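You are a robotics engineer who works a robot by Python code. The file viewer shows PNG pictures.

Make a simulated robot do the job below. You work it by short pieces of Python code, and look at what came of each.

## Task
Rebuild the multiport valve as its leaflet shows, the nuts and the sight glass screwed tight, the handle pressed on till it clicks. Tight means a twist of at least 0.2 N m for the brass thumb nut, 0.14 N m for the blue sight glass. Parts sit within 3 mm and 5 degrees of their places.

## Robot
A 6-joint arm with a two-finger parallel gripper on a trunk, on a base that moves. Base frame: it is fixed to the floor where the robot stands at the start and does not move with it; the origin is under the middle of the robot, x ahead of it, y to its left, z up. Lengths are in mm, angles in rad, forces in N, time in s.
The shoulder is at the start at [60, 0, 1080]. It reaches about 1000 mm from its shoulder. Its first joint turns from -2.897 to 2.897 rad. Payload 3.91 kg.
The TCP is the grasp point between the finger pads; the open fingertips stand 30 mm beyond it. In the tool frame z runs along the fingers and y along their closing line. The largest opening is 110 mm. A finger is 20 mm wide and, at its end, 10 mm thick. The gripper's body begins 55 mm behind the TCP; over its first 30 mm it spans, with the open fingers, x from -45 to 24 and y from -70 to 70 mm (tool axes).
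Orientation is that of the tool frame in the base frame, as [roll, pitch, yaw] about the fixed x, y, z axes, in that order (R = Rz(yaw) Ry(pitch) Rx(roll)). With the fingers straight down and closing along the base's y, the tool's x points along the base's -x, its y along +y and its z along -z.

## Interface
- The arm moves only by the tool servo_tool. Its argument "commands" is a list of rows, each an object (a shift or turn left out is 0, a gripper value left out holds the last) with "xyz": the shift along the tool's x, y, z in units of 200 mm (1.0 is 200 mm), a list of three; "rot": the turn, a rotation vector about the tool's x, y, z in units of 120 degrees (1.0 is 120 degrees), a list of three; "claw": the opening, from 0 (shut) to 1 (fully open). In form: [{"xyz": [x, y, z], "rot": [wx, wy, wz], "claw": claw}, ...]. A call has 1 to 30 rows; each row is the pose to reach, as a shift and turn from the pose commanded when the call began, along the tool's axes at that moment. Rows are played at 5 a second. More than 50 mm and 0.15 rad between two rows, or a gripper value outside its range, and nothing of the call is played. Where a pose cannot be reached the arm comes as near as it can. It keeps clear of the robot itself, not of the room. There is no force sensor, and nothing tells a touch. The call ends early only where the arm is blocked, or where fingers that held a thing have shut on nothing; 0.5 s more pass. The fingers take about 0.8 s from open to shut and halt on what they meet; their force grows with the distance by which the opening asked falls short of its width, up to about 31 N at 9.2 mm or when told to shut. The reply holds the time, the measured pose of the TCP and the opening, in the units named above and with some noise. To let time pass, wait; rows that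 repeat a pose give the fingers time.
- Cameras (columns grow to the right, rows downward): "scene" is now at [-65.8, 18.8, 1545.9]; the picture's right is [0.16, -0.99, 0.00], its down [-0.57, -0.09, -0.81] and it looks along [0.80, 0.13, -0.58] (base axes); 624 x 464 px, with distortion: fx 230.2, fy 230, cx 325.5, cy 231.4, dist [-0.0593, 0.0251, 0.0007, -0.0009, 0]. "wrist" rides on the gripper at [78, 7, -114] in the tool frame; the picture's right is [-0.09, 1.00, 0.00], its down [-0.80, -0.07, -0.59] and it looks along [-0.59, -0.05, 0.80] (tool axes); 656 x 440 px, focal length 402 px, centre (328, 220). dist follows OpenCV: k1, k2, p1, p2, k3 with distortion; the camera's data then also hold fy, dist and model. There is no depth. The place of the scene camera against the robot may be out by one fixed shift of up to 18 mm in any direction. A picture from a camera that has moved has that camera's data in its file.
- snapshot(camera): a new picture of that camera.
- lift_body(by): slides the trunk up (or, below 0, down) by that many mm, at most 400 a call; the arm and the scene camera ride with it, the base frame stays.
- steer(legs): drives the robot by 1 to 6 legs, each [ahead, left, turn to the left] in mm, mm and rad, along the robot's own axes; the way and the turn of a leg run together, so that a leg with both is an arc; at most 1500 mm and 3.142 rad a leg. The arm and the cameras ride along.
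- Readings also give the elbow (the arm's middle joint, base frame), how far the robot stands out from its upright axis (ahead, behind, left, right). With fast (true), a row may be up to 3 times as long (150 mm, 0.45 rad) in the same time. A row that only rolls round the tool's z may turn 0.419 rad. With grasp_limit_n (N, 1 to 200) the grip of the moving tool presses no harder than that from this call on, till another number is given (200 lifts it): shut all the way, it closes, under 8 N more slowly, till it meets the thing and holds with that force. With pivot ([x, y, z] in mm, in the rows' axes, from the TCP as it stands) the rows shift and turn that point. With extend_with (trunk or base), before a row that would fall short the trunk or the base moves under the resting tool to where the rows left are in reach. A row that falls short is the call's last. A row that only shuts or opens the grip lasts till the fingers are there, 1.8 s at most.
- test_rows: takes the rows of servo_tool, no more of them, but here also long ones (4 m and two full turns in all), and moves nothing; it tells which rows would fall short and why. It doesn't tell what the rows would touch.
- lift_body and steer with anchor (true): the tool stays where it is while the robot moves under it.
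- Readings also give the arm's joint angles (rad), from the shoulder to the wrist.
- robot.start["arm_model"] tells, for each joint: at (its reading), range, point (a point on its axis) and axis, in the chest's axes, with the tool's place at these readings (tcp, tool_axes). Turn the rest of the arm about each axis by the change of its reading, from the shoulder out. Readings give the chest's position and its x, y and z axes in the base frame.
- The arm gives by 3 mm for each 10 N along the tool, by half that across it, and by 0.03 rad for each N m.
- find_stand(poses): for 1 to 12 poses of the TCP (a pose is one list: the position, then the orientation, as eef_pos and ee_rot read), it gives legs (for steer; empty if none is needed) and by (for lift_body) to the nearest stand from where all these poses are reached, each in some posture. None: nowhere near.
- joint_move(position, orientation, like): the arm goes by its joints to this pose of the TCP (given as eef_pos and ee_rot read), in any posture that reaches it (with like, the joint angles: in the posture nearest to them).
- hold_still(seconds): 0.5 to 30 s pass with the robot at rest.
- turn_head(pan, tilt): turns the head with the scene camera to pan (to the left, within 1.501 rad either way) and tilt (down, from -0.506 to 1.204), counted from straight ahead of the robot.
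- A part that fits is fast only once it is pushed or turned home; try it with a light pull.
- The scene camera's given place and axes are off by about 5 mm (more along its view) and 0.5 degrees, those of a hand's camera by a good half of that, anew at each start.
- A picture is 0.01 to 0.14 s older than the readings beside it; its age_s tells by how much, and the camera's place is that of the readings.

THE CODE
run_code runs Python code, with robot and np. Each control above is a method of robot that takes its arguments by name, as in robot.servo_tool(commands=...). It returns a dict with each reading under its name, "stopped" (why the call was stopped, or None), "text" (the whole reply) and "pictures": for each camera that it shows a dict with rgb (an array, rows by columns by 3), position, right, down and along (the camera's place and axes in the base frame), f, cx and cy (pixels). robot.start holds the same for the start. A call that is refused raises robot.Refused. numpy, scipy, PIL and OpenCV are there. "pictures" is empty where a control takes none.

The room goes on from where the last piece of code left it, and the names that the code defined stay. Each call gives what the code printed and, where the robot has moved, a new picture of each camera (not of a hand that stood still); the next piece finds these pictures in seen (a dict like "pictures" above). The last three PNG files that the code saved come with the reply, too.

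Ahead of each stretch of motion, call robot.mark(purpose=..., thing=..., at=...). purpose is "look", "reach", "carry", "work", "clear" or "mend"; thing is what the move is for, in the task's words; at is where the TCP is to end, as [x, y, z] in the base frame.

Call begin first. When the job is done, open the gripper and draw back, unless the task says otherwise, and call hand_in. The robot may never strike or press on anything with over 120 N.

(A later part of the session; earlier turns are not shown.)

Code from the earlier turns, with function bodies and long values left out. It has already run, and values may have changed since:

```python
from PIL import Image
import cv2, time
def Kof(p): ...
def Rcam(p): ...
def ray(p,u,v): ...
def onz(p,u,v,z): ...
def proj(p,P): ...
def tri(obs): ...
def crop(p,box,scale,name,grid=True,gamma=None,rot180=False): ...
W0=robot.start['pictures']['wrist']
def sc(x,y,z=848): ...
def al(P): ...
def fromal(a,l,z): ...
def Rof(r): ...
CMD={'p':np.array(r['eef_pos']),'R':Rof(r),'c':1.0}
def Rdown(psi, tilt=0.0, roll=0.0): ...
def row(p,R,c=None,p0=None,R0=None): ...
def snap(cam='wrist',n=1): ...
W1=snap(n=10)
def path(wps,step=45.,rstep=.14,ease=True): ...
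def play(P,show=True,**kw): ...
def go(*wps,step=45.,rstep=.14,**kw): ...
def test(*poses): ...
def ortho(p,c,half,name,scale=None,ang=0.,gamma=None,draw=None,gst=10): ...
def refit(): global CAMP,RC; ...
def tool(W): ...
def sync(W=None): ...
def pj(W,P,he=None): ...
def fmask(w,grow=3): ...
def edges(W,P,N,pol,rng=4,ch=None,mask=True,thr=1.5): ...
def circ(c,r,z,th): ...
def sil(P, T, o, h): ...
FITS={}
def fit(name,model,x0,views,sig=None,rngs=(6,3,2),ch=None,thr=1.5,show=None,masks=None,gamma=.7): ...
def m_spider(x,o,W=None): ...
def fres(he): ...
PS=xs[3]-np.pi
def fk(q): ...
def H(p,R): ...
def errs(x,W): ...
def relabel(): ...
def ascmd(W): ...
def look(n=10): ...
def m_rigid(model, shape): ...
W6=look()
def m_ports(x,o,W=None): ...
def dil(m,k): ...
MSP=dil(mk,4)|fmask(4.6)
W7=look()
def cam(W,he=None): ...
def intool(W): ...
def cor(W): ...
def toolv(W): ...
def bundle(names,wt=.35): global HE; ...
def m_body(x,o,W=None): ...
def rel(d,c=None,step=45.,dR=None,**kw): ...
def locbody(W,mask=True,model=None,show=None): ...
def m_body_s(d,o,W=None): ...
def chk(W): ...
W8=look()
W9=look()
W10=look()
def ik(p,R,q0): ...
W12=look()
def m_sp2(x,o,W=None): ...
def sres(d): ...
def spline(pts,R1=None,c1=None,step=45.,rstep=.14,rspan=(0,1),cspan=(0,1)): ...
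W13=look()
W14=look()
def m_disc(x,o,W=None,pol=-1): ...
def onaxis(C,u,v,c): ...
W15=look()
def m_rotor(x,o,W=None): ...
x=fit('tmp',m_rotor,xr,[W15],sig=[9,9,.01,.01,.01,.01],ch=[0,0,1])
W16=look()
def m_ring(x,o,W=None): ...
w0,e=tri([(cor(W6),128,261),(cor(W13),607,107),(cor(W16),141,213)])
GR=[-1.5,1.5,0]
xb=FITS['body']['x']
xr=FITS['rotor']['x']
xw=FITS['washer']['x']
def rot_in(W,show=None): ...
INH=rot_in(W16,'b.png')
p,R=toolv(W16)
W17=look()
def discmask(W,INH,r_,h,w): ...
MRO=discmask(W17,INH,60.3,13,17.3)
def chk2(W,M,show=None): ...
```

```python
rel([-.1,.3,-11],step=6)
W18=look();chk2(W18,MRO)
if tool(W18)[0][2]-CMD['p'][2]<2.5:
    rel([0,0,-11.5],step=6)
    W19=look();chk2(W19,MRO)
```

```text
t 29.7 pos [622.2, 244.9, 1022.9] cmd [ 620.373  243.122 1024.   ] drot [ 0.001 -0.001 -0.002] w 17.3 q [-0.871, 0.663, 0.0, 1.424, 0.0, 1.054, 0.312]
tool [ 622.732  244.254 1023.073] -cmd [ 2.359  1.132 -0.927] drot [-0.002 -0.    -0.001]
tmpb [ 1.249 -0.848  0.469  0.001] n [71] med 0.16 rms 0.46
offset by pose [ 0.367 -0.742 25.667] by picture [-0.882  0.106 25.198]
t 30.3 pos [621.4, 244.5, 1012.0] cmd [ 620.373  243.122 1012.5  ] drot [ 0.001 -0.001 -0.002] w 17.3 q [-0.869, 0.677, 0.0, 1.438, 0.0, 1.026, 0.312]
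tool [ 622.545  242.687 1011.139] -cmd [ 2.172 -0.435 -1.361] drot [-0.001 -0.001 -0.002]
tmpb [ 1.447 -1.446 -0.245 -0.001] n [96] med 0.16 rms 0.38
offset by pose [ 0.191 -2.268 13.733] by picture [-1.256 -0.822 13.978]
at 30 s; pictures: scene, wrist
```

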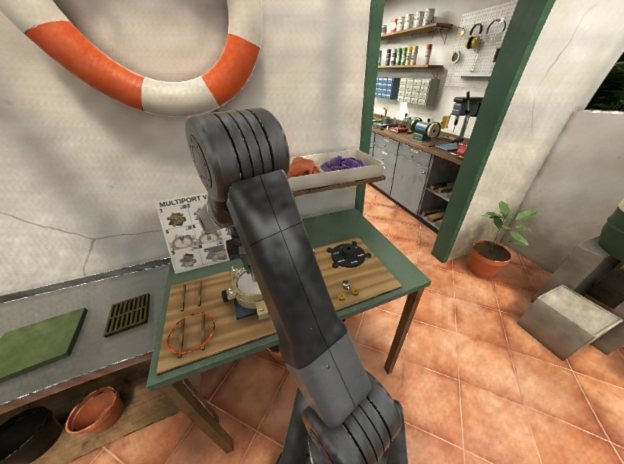

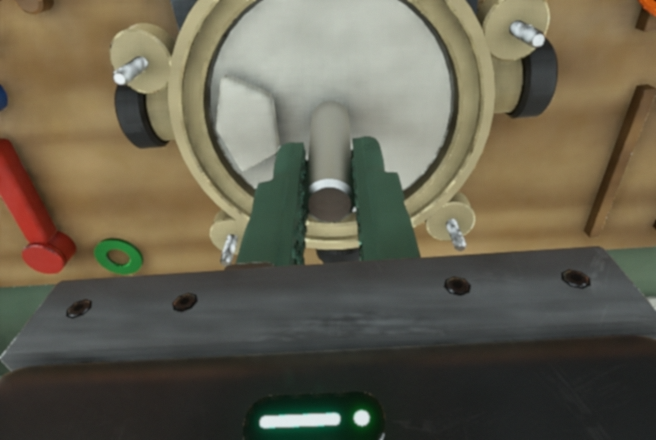

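```python
p=CMD['p'];go((p+[.8,.7,-.5],None,None),(p+[.8,.7,-4],None,None))
W20=look();chk2(W20,MRO);print(np.abs(W20['f32']-W19['f32'])[170:225,305:355].mean())
```

```text
t 31.0 pos [621.4, 245.1, 1009.1] cmd [ 621.173  243.822 1008.5  ] drot [-0.001  0.001 -0.003] w 17.3 q [-0.873, 0.682, 0.0, 1.436, -0.002, 1.023, 0.316]
tool [ 621.666  245.085 1009.127] -cmd [0.494 1.263 0.627] drot [-0.003 -0.001 -0.003]
tmpb [ 0.992 -0.745  0.305 -0.001] n [102] med 0.12 rms 0.39
offset by pose [-0.629 -0.017 11.721] by picture [-1.621  0.728 11.415]
3.825418
at 31 s; pictures: scene, wrist
```

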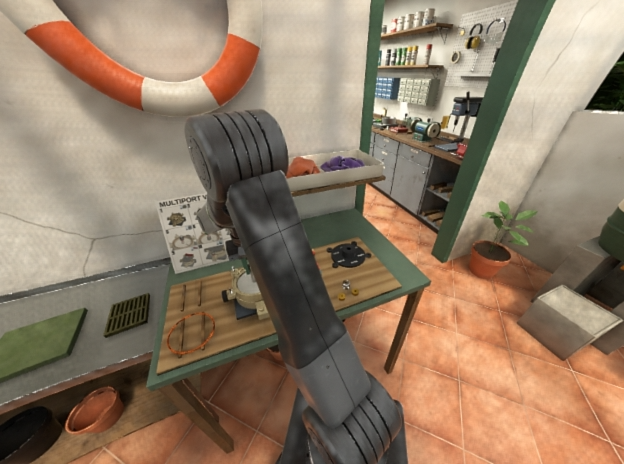

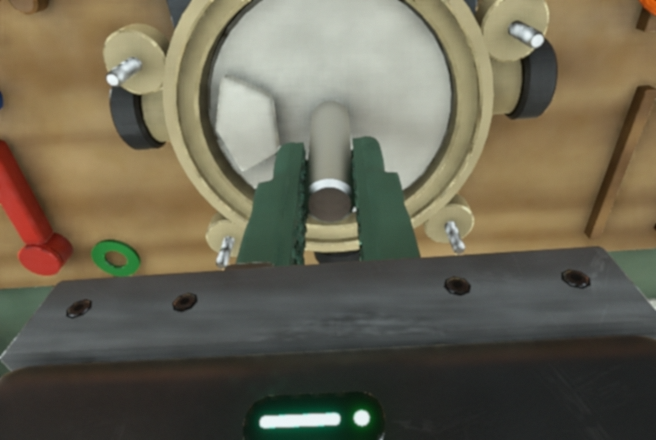

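```python
p=CMD['p'];go((p+[1.3,-.7,.3],None,None),(p+[1.3,-.7,-2],None,None))
W21=look();chk2(W21,MRO,'a.png');rot_in(W21);
```

```text
t 31.5 pos [622.5, 245.3, 1008.7] cmd [ 622.473  243.122 1006.5  ] drot [-0.001  0.001 -0.003] w 17.3 q [-0.869, 0.684, 0.0, 1.435, -0.002, 1.023, 0.312]
tool [ 622.62   244.822 1008.617] -cmd [0.147 1.7   2.117] drot [-0.003  0.    -0.002]
tmpb [ 1.148 -0.387 -0.162  0.   ] n [100] med 0.11 rms 0.28
offset by pose [ 0.196 -0.268 11.211] by picture [-0.952  0.119 11.374]
tmp [624.797 245.536 926.455   0.009  -0.015   0.   ] n [38] med 0.12 rms 0.27
disc in tool [-2.386 -0.328 82.159]
at 32 s; pictures: scene, wrist, a.png
```

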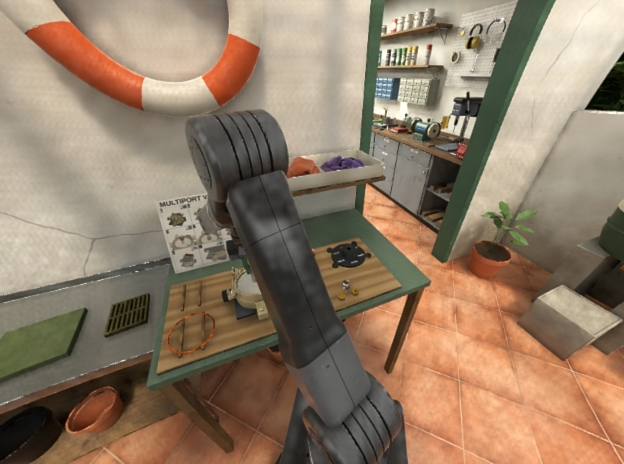

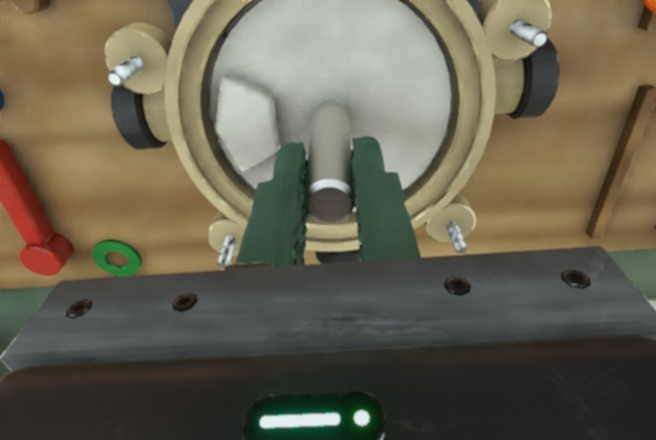

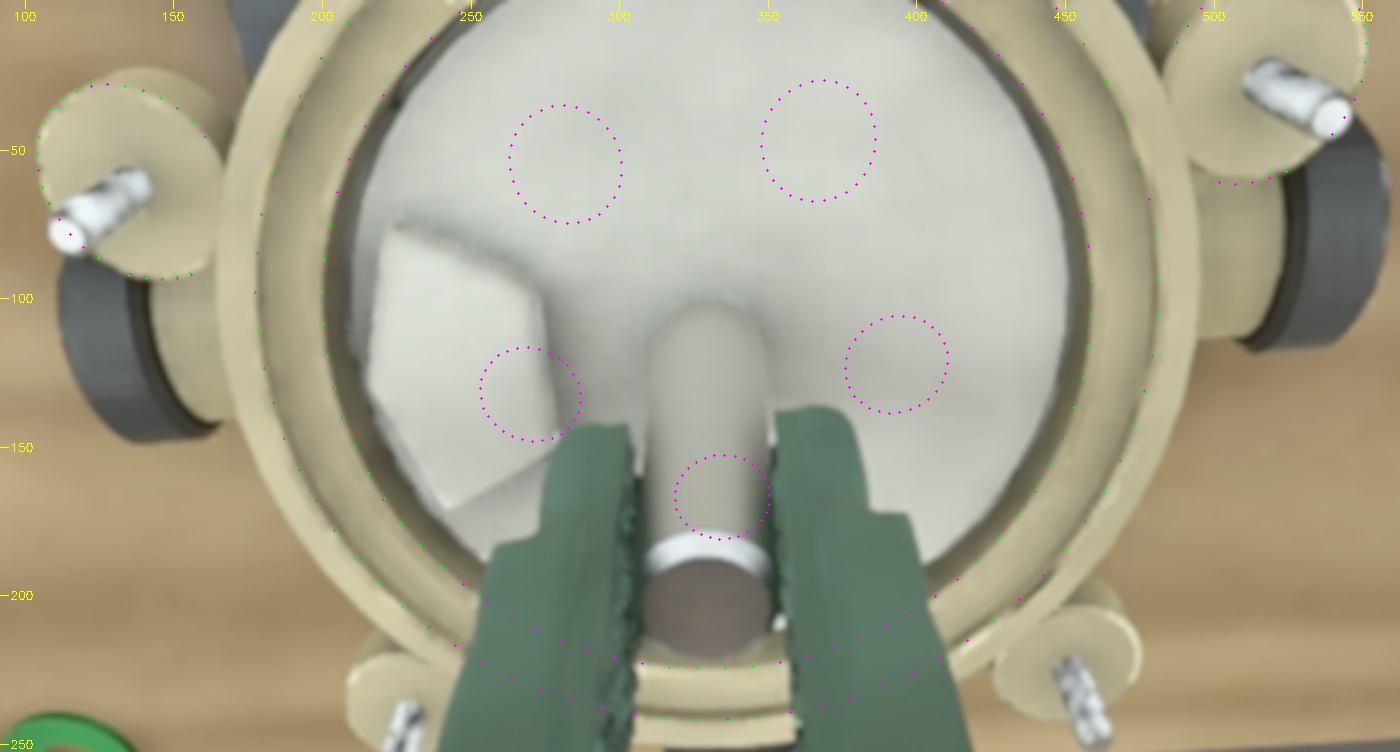

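```python
OR=[1,-.8,-.2]
def m_torus(x,o,W=None):
    cx,cy,z,Rr,rt=x;P,T=circ((cx,cy),Rr,z,np.radians(np.arange(0,360,4.)))
    v=P-o;v/=np.linalg.norm(v,axis=1)[:,None];n=np.cross(v,T);n/=np.linalg.norm(n,axis=1)[:,None]
    return np.vstack([P+rt*n,P-rt*n]),np.vstack([T,-T]),-1
o0=onz(cor(W0),353,163,873);print(o0)
xo=fit('tmp',m_torus,np.r_[o0,66.5,2.3],[W0],sig=[99,99,.01,9,9],ch=OR)
xo=fit('tmp',m_torus,xo,[W1],sig=[99,99,.01,.01,9],ch=OR)
PS=xb[3];nA=np.array([np.cos(PS),np.sin(PS),0]);nL=np.array([-nA[1],nA[0],0])
g=np.r_[xo[:2],0]+xo[3]*nL
p=CMD['p']
robot.mark(purpose="clear",thing="rotor",at=(p+[0,0,60]).tolist())
go((p+[0,0,1.5],None,None),(None,None,32/110),show=False)
robot.mark(purpose="reach",thing="O-ring",at=[g[0],g[1],901])
play(spline([p+[0,0,65],p+[-70,66,65],g+[0,0,985]],Rdown(PS),20/110,cspan=(.4,.8)))
W22=look()
xo=fit('tmp',m_torus,xo,[W22],sig=[99,99,.01,9,9],ch=OR,rngs=(12,6,3,2))
xo=fit('oring',m_torus,xo,[W1,W22],ch=OR,show='a.png')
```

```text
[436.684 392.217 873.   ]
tmp [442.178 390.472 873.     66.429   2.383] n [180] med 0.14 rms 0.2
tmp [439.424 390.009 873.     66.428   2.347] n [62] med 0.21 rms 0.29
t 35.3 pos [407.4, 449.5, 985.0] cmd [404.622 446.591 985.   ] drot [-0.001 -0.003  0.   ] w 20.4 q [-1.393, 0.827, 0.0, 1.25, -0.003, 1.063, 0.838]
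tool [407.52  450.389 983.961] -cmd [ 2.898  3.797 -1.039] drot [ 0.001 -0.004 -0.001]
tmp [439.16  391.472 873.     65.902   2.233] n [112] med 0.18 rms 0.28
oring [440.167 391.122 870.537  66.599   2.278] n [62, 112] med 0.2 rms 0.35
at 35 s; pictures: scene, wrist, a.png
```

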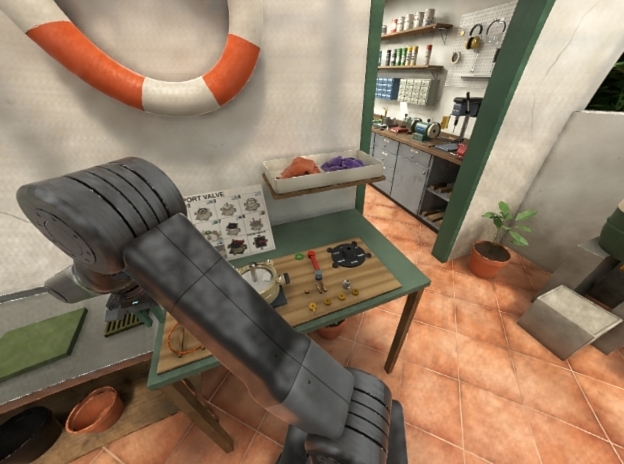

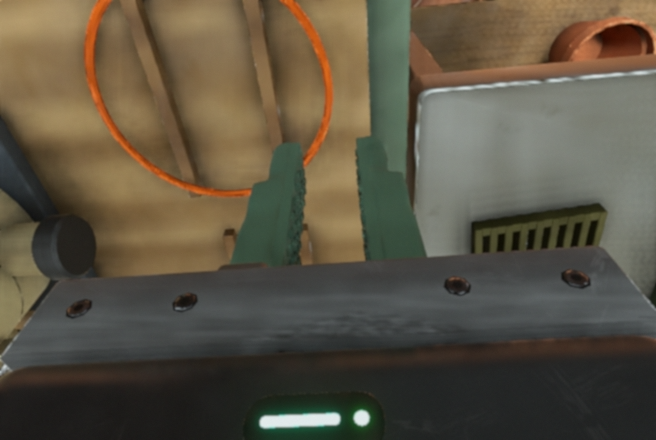

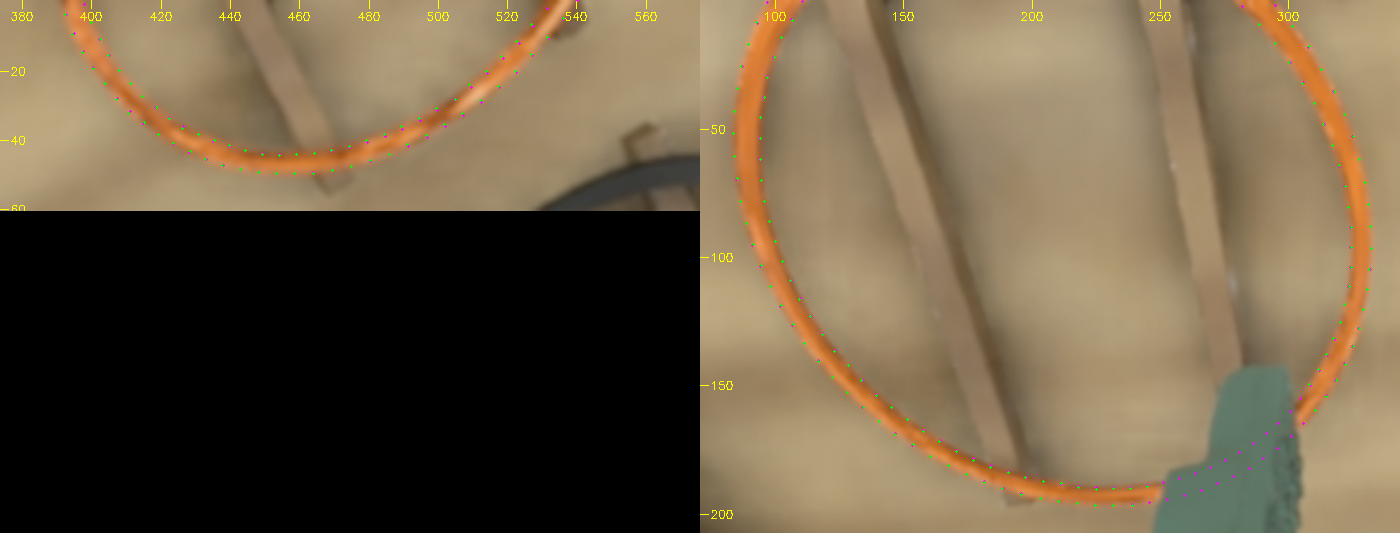

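```python
g=np.array([439.2,391.4,0])+65.8*nL
e=np.array([2.2,2.6,0])
go((g-e+[0,0,935],None,None,50),(g-e+[0,0,904],None,None,20))
W23=look()
xo=fit('oring',m_torus,xo,[W1,W22,W23],ch=OR,rngs=(8,6,5))
fit('washer',m_ring,xw,[W6,W13,W16,W17,W18,W19,W21],ch=GR,rngs=(5,4))
fit('body',m_body,xb,[W1,W6,W7,W8,W9,W10,W12,W17,W18,W19,W21],masks=[True,MSP,MSP,MSP,MSP,MSP,True,MRO,MRO,MRO,MRO],rngs=(5,4));FITS['body']['x0'][2]=919.7;FITS['body']['sig'][2]=.4
bundle(['body','spider','rotor','washer','oring']);xb=FITS['body']['x'];xo=FITS['oring']['x'];xw=FITS['washer']['x']
p,R=toolv(W23);print('ring in tool',R.T@(xo[:3]-p))
```

```text
t 36.5 pos [403.5, 448.3, 903.2] cmd [402.527 444.847 904.   ] drot [-0.001 -0.003  0.   ] w 20.4 q [-1.4, 0.948, 0.0, 1.292, -0.005, 0.899, 0.845]
tool [404.74  448.633 903.294] -cmd [ 2.213  3.786 -0.706] drot [-0.    -0.004  0.   ]
oring [439.986 390.887 872.36   65.996   2.192] n [62, 111, 90] med 0.69 rms 0.9
washer [849.513 148.052 859.698  19.972   9.959   1.554] n [56, 72, 72, 72, 72, 63, 63] med 0.55 rms 0.79
body [622.381 244.874 919.325   0.552  34.853   9.143 942.86   87.904   1.998  13.661 938.561  61.369 943.631  70.052] n [332, 199, 169, 164, 167, 169, 210, 63, 74, 74, 106] med 0.25 rms 1.09
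HE [ 0.397  1.013  1.289  0.792 -5.13  -0.141] +- [0.195 0.271 0.345 1.198 1.02  1.007]
[[ 0.   0.3 -0.5 -1.3 -0.8 -0.1]
 [-0.4 -0.1  0.7  1.8  0.1  1.9]
 [-0.4 -0.1  0.3  0.7 -0.4 -1.3]
 [-0.8  0.7 -0.2 -0.9 -1.4 -1.2]
 [ 0.2 -0.3 -0.2  0.3  0.8 -0.1]
 [-0.1  0.7 -1.  -0.9 -0.2 -0. ]
 [ 0.5  0.   0.7 -0.7  1.1 -0.5]
 [-0.3 -1.   0.5  0.6 -1.5 -0.5]
 [ 0.7 -0.3 -0.   0.5  1.   1. ]
 [ 0.8  0.1 -0.3  0.1  2.7  1.2]
 [ 0.4 -0.1 -0.5  0.8  0.7  0.7]
 [-0.4 -0.1 -0.3  0.5 -1.2 -0.7]
 [-0.1  0.2 -0.2 -0.6 -0.  -0.3]
 [ 0.2  0.4  0.6 -0.9  0.1  0.3]
 [-0.  -0.1 -0.   0.7 -0.6 -0.1]
 [ 0.3  0.5  0.4 -0.6  1.5  0.8]
 [-0.1 -0.6 -0.4  0.7 -0.6 -0.4]
 [-0.2  0.1 -0.1 -0.7 -1.4 -0.4]
 [-0.5  0.   0.1  0.  -1.1 -0.4]
 [ 0.3 -0.3 -0.1  0.3  0.2  0.1]]
body [622.558 244.81  919.368   0.551  34.885   9.159 943.511  87.804   2.002  13.603 938.625  61.427 943.773  70.085] +- [0.28 0.21 0.33 0.   0.07 0.03 0.39 0.18 0.   0.04 0.33 0.12 0.33 0.14] med 0.18
spider [573.513 483.904 876.852   3.693  60.31   53.547   5.658   5.062] +- [0.46 0.41 0.74 0.   0.19 0.17 0.09 0.21] med 0.12
rotor [ 776.638 -162.057  869.587   60.457  948.628    7.284] +- [0.55 0.74 1.65 0.43 1.18 0.08] med 0.16
washer [849.044 148.206 859.365  20.016   9.877   1.453] +- [1.15 0.39 1.14 0.12 0.12 0.29] med 0.19
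oring [439.961 390.603 871.629  66.359   2.265] +- [0.33 0.34 0.85 0.2  0.04] med 0.24
ring in tool [  0.196 -68.123  31.703]
at 37 s; pictures: scene, wrist
```

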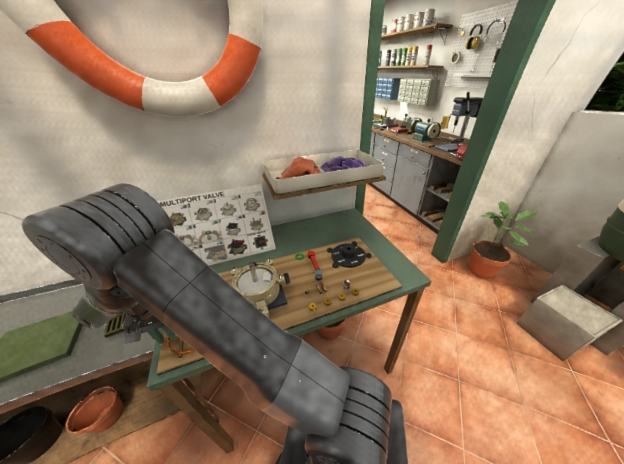

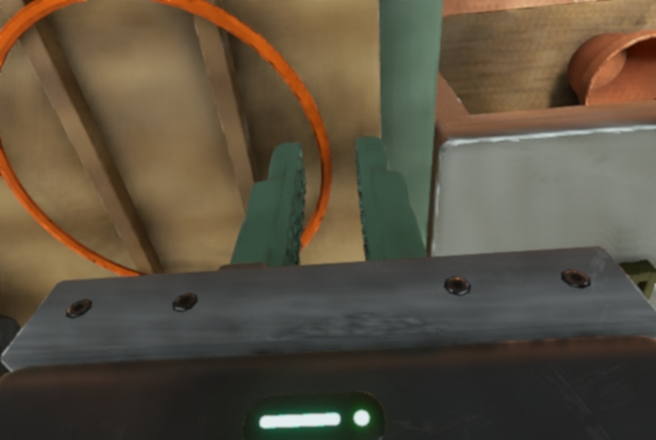

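```python
p=CMD['p']+CMD['R']@np.array([0.3,-1.6,4.3])
go((p,None,None),(None,None,0.))
tg=np.r_[xb[:2],0]+66.2*nL
robot.mark(purpose="carry",thing="O-ring",at=[tg[0],tg[1],974])
go((p+[0,0,18],None,None),(p+[2,-2,58],None,None))
W24=look()
def ring_in(W,x0=None,show=None,sig=[9,9,9,.2,.2,1e-4]):
    p,R=toolv(W);sh=np.r_[0,0,0,xo[3:]]
    x=fit('tmp',m_rigid(m_torus,sh),np.r_[p+R@(np.array([0,-66.3,27]) if x0 is None else x0),0,0,0],[W],sig=sig,ch=OR,rngs=(14,8,3,2),show=show);print('ring in tool',R.T@(x[:3]-p));return R.T@(x[:3]-p),x
INH,x=ring_in(W24,show='a.png')
```

```text
t 37.4 pos [404.5, 447.7, 900.3] cmd [403.11  443.327 899.7  ] drot [-0.001 -0.003  0.   ] w 3.9 q [-1.398, 0.951, 0.0, 1.297, -0.005, 0.892, 0.843]
t 38.3 pos [408.0, 442.4, 956.6] cmd [405.11  441.327 957.7  ] drot [-0.001 -0.003  0.   ] w 3.9 q [-1.389, 0.859, 0.0, 1.286, -0.003, 0.993, 0.836]
tool [408.103 443.798 955.262] -cmd [ 2.993  2.471 -2.438] drot [ 0.001 -0.004  0.   ]
tmp [443.722 388.18  928.096  -0.002  -0.004   0.   ] n [73] med 0.35 rms 0.36
ring in tool [ -1.097 -65.997  27.264]
at 38 s; pictures: scene, wrist, a.png
```

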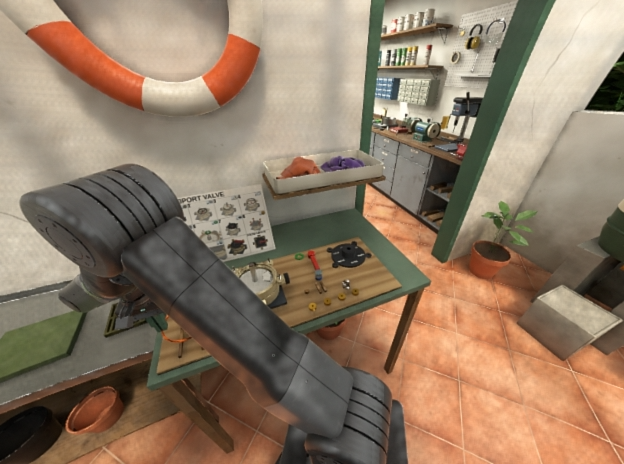

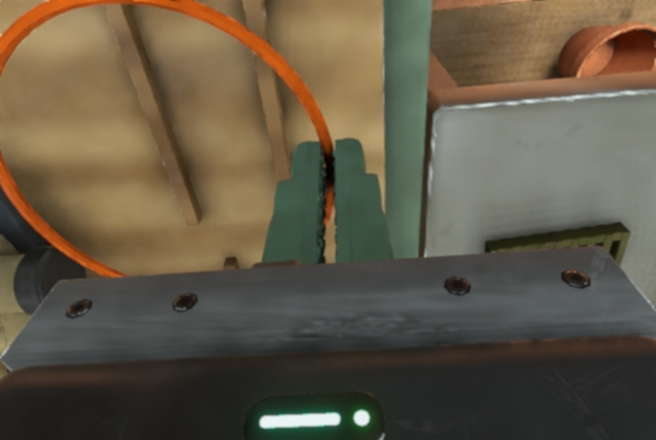

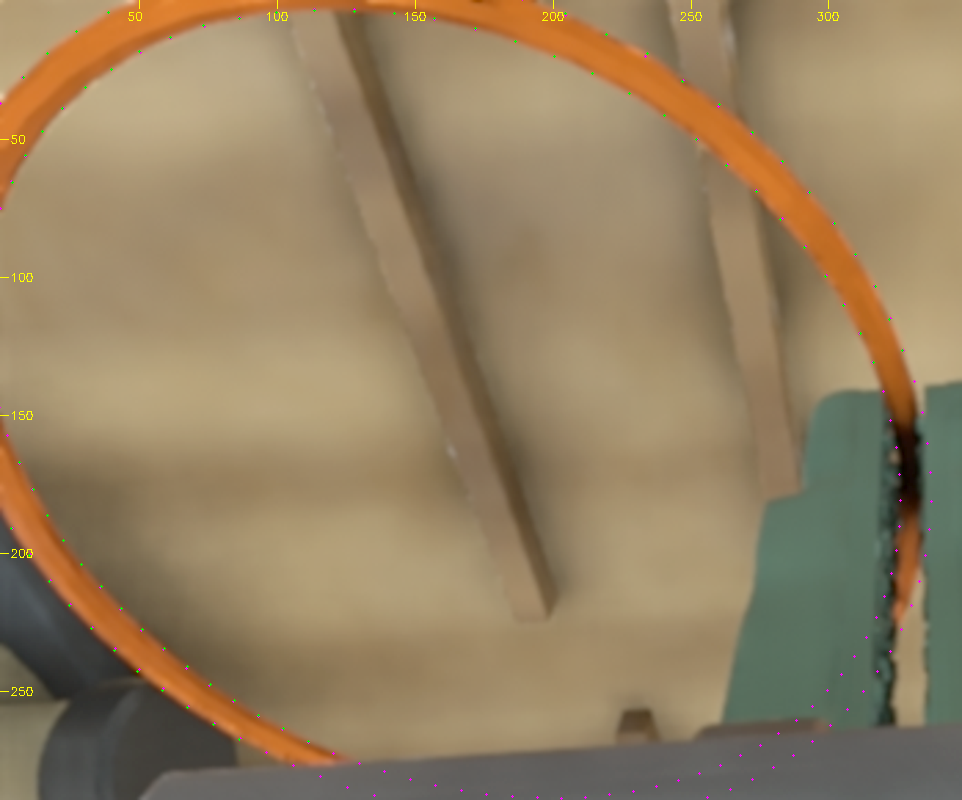

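```python
xo[4]=2.15
Rr=Rdown(PS,0,.04);t=np.r_[xb[:2],0]-Rr@INH-[1.8,1.8,0];t[2]=0
p=CMD['p'];d=t-p;d[2]=0;d/=np.linalg.norm(d)
play(spline([p+d*25+[0,0,65],p+d*100+[0,0,106],t+[0,0,1064],t+[0,0,984]],Rr))
W25=look();INH,x=ring_in(W25,INH)
def ringmask(W):
    return dil((W['f32']@np.array(OR))>55,4)|fmask(4)
MOR=ringmask(W24)
stem=np.zeros((440,656),np.uint8);cv2.fillConvexPoly(stem,cv2.convexHull(pj(W25,np.vstack([circ(xb,60,931,np.arange(0,6.3,.1))[0]])).astype(np.int32)),1)
def m_body2(d,o,W=None):
    P,T,pol=m_body_s(d,o,W);return P[150:],T[150:],pol[150:]
def chk2(W,M,show=None):
    d=locbody(W,M,m_body2,show=show);p,R=toolv(W);o=p+R@INH-xb[:3];print('offset by pose',o,'by picture',o-d[:3]);return o-d[:3]
chk2(W25,MOR,'a.png');
```

```text
t 40.9 pos [587.2, 302.4, 985.6] cmd [585.847 297.676 984.   ] drot [ 0.002 -0.     0.   ] w 3.9 q [-0.974, 0.742, 0.0, 1.4, 0.047, 0.983, 0.389]
tool [586.632 301.743 986.507] -cmd [0.785 4.066 2.507] drot [0.001 0.001 0.   ]
tmp [621.216 247.386 957.611   0.044   0.026   0.   ] n [68] med 0.27 rms 0.44
ring in tool [ -0.977 -65.562  26.199]
tmpb [-0.659 -0.288  0.08   0.001] n [63] med 0.16 rms 0.36
offset by pose [-1.341  2.577 38.243] by picture [-0.683  2.865 38.163]
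at 41 s; pictures: scene, wrist, a.png
```

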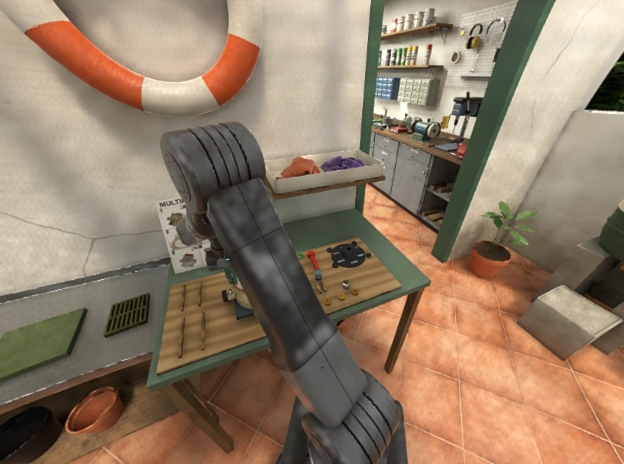

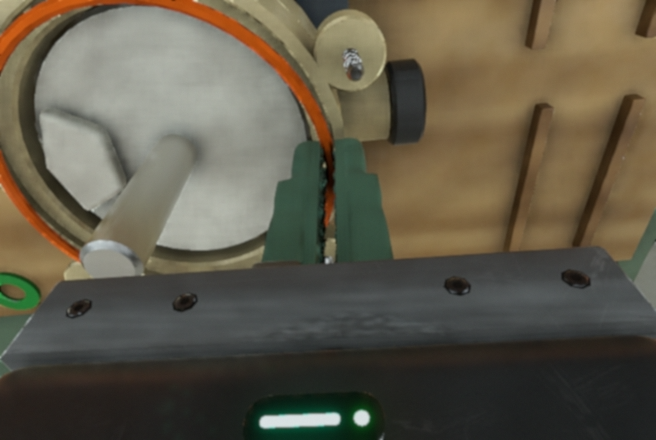

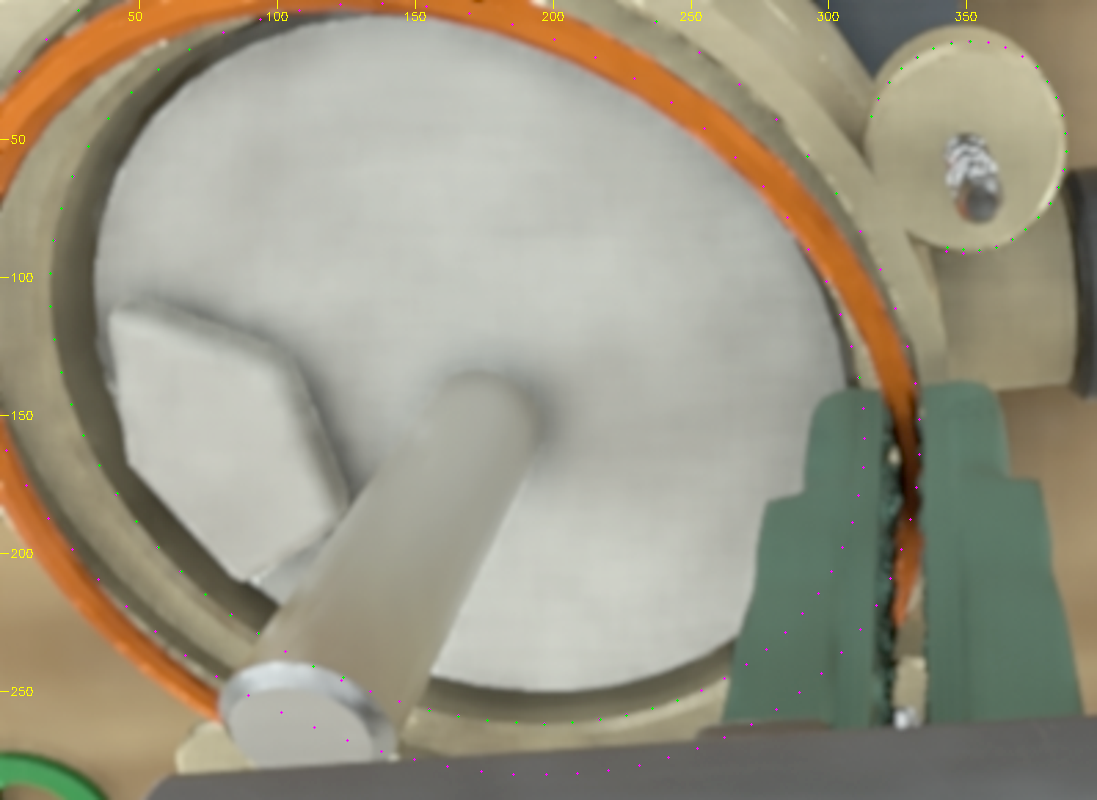

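```python
p=CMD['p'];go((p+[.7,-2.4,-5],None,None),(p+[.7,-2.4,-11],None,None))
W26=look();INH,x=ring_in(W26,INH);chk2(W26,MOR,'a.png');
```

```text
t 41.7 pos [588.0, 297.4, 976.6] cmd [586.547 295.276 973.   ] drot [0.001 0.003 0.002] w 3.9 q [-0.967, 0.754, 0.0, 1.414, 0.049, 0.956, 0.382]
tool [588.09  299.098 976.634] -cmd [1.543 3.821 3.634] drot [0.003 0.002 0.002]
tmp [622.808 244.971 947.524   0.046   0.028   0.   ] n [69] med 0.39 rms 0.53
ring in tool [ -1.121 -65.502  26.279]
tmpb [-0.251  1.261 -0.357  0.001] n [56] med 0.19 rms 0.6
offset by pose [ 0.25   0.161 28.156] by picture [ 0.502 -1.099 28.513]
at 42 s; pictures: scene, wrist, a.png
```

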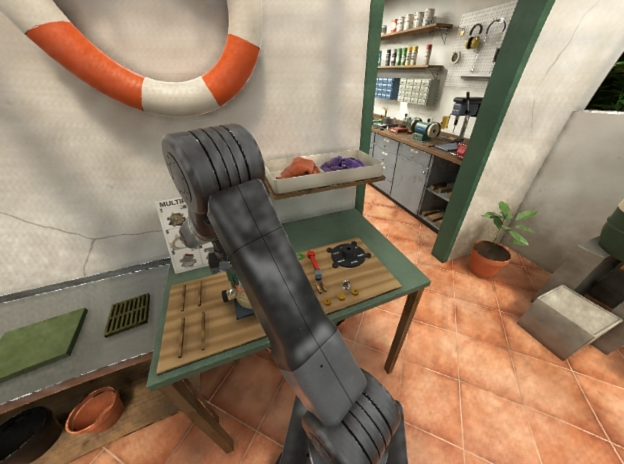

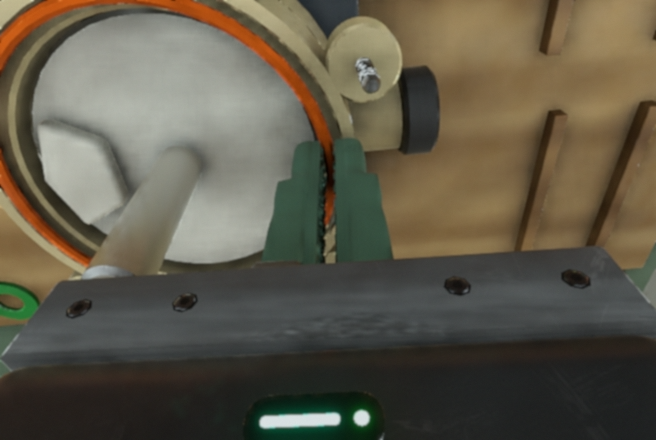

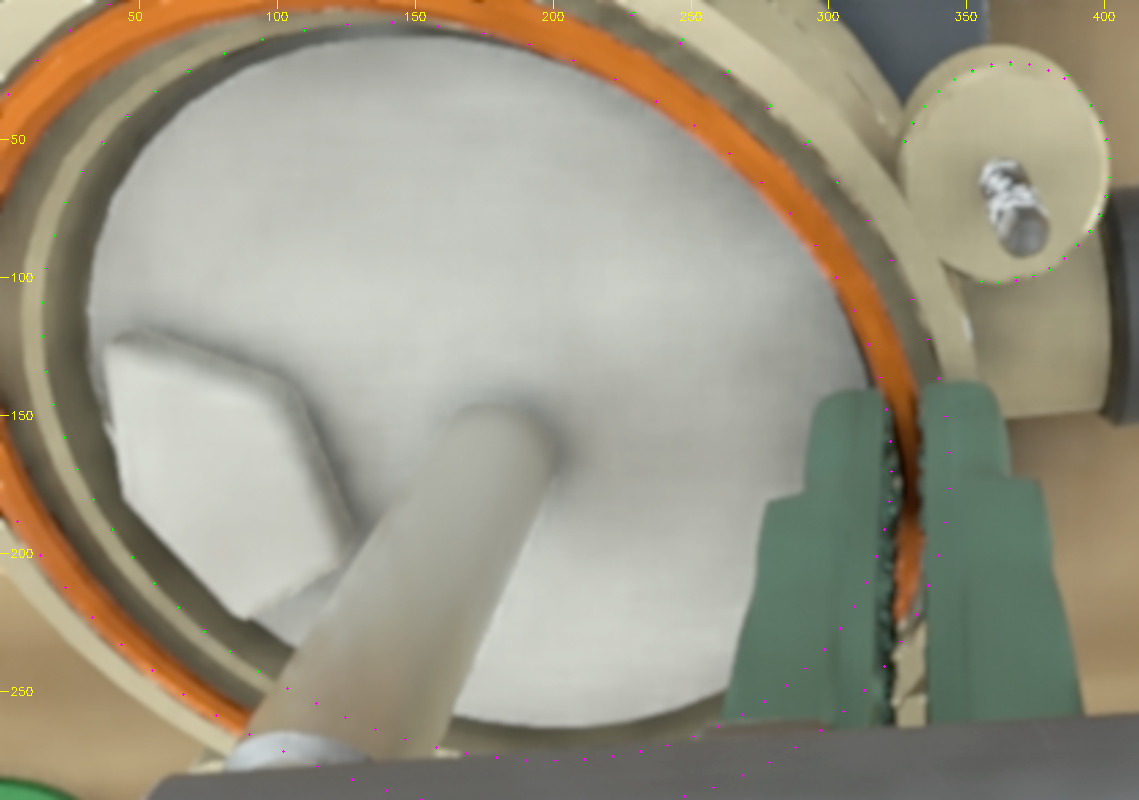

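```python
p=CMD['p']+[-.2,.4,-2.6]
go((p,None,None),(None,None,14/110))
robot.mark(purpose="clear",thing="O-ring",at=(p+[0,0,40]).tolist())
go((p+[0,0,40],Rdown(PS),None,25))
W27=look()
x=fit('tmp',m_rigid(m_torus,np.r_[0,0,0,xo[3:]]),np.r_[xb[:2],941,0,0,0],[W27],sig=[9,9,9,.2,.2,1e-4],ch=OR,rngs=(8,5,3,2),show='a.png');print(x[:3]-xb[:3])
crop(W27,(0,0,400,280),3.4,'b.png');
```

```text
t 42.6 pos [588.1, 294.7, 977.0] cmd [586.347 295.676 970.4  ] drot [ 0.003 -0.     0.   ] w 13.0 q [-0.967, 0.752, 0.0, 1.415, 0.045, 0.955, 0.382]
t 43.6 pos [587.1, 296.3, 1012.8] cmd [ 586.347  295.676 1010.4  ] drot [ 0.003  0.002 -0.006] w 14.1 q [-0.984, 0.702, 0.0, 1.389, 0.002, 1.049, 0.431]
tool [ 588.331  297.628 1012.786] -cmd [1.985 1.952 2.386] drot [ 0.001 -0.    -0.005]
tmp [625.567 242.716 941.958   0.004  -0.004  -0.   ] n [119] med 0.34 rms 0.45
[ 3.009 -2.094 22.59 ]
at 44 s; pictures: scene, wrist, a.png, b.png
```

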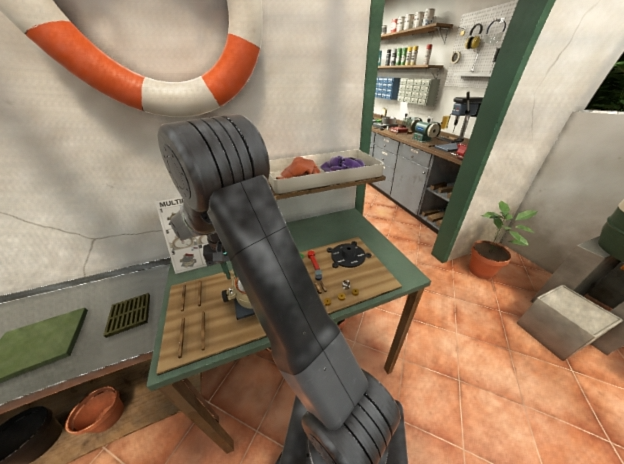

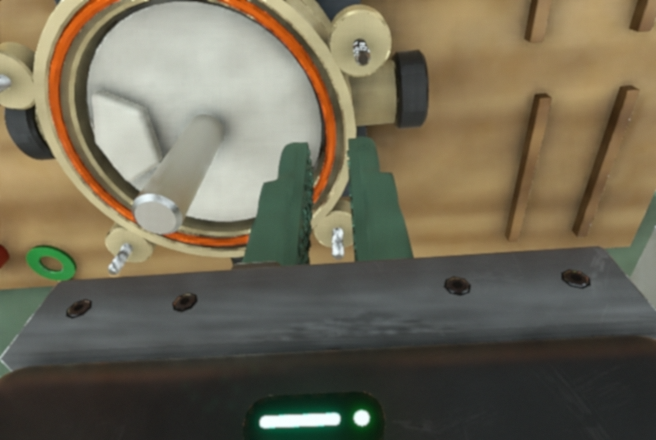

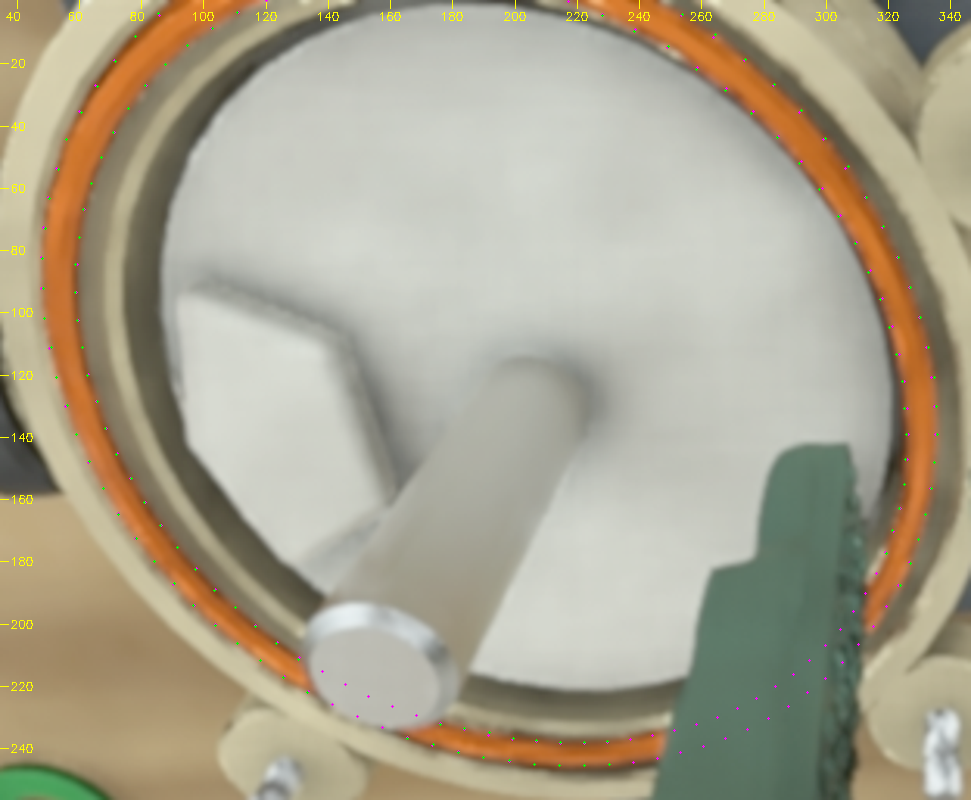

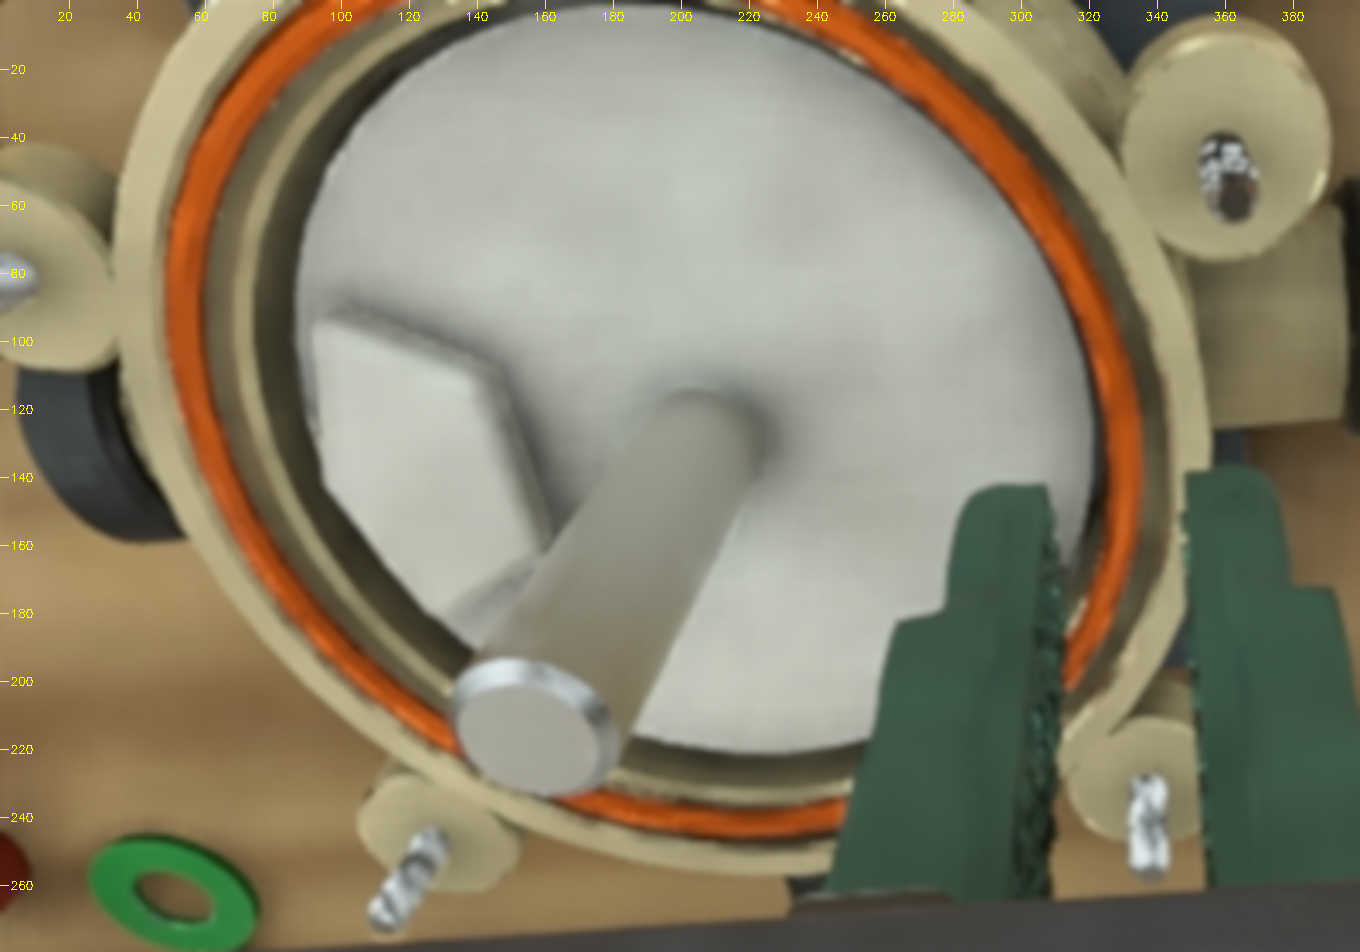

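```python
xring=x.copy()
M27=dil((W27['f32']@np.array(OR))>55,2)|fmask(14);m=np.zeros((440,656),np.uint8);cv2.fillConvexPoly(m,np.array([[190,115],[222,125],[178,236],[130,225]]),1);M27|=dil(m,3)
d=locbody(W27,M27,m_body2,show='a.png');print('ring-body',xring[:3]-xb[:3]-d[:3])
x=fit('tmp',m_torus,np.r_[xring[:3],xo[3:]],[W27],sig=[9,9,9,.01,9],ch=OR);print(x[:3]-xb[:3]-d[:3])
ortho(cor(W27),np.r_[xb[:2]+d[:2],944.5+d[2]],110,'b.png',ang=PS,draw=[circ(xb[:2]+d[:2],r_,0,np.arange(0,6.3,.05))[0] for r_ in(70,76)]);
a=crop(W13,(228,66,292,132),10,'c.png');b=crop(W1,(45,220,109,286),10,'c.png');Image.fromarray(np.hstack([a,b])).save('c.png')
```

```text
tmpb [ 1.772  0.099 -0.249  0.001] n [75] med 0.16 rms 0.43
ring-body [ 1.237 -2.193 22.839]
tmp [625.586 242.795 942.038  66.359   2.189] n [119] med 0.3 rms 0.48
[ 1.256 -2.114 22.92 ]
at 44 s; pictures: a.png, b.png, c.png
```

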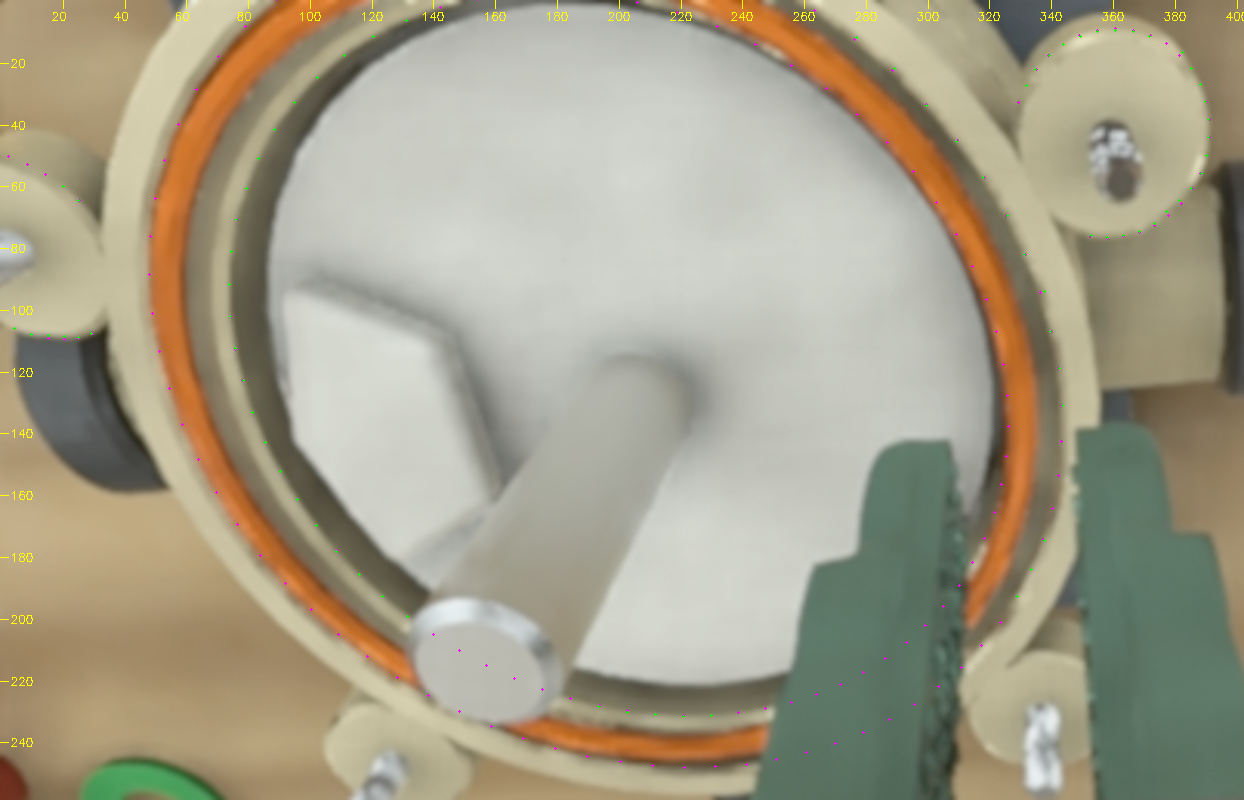

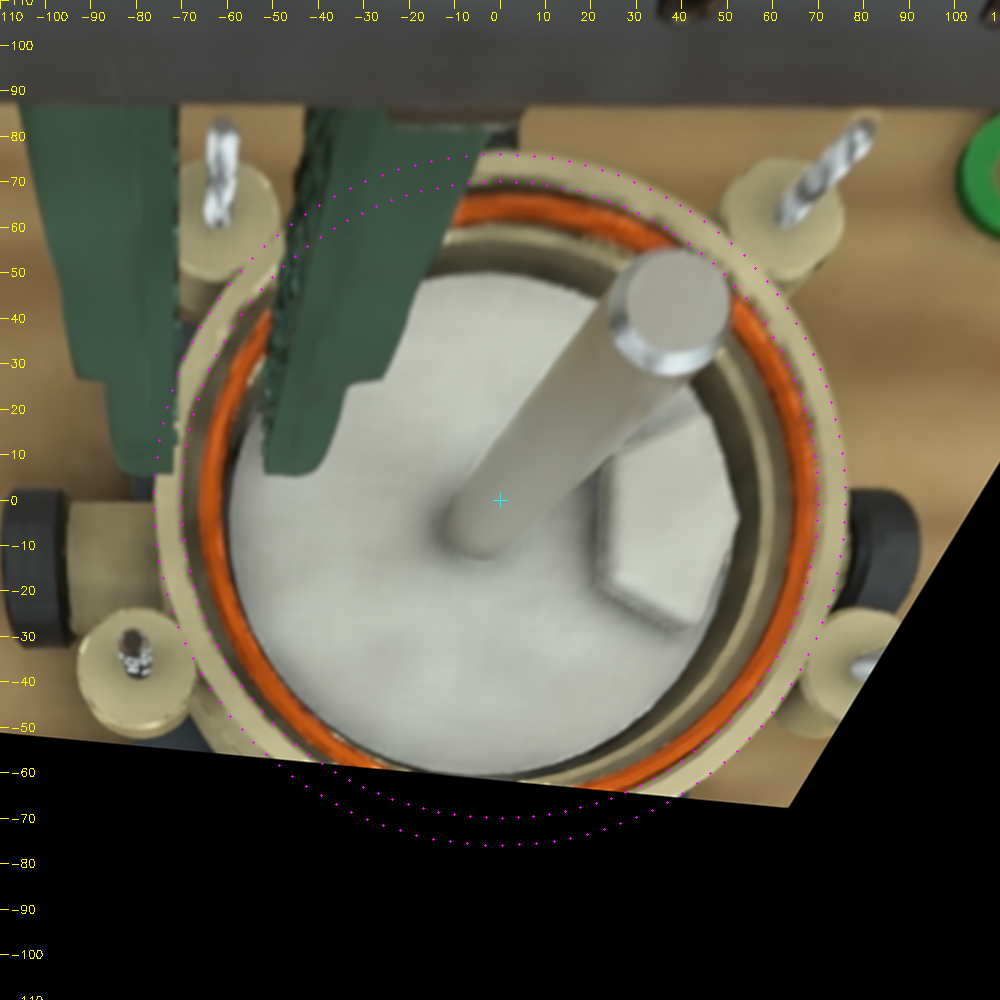

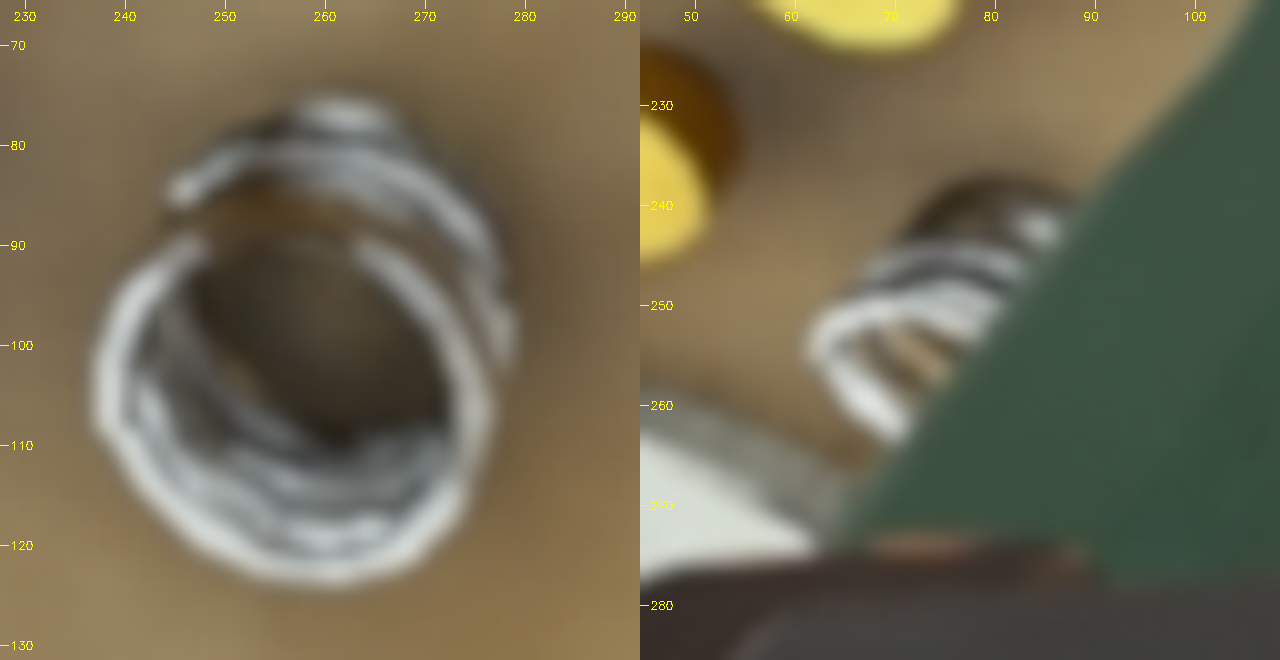

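```python
s0,e=tri([(cor(W13),256.5,105),(cor(W1),73,257)]);print(s0,e)
robot.mark(purpose="reach",thing="spring",at=[s0[0],s0[1],903])
p=CMD['p']
play(spline([p+[0,0,55],p-110*nL-20*nA+[0,0,55],[s0[0]-1,s0[1]-1,955]],Rdown(PS),42/110))
W28=look();crop(W28,(260,70,400,200),7,'a.png');
```

```text
[706.866 -69.895 883.809] [0.46, 0.46]
t 46.2 pos [705.7, -71.5, 957.7] cmd [705.866 -70.895 955.   ] drot [ 0.004  0.    -0.005] w 42.3 q [-0.216, 0.684, 0.0, 1.637, 0.002, 0.817, -0.339]
tool [704.15  -70.086 956.643] -cmd [-1.716  0.809  1.643] drot [ 0.003  0.    -0.002]
at 46 s; pictures: scene, wrist, a.png
```

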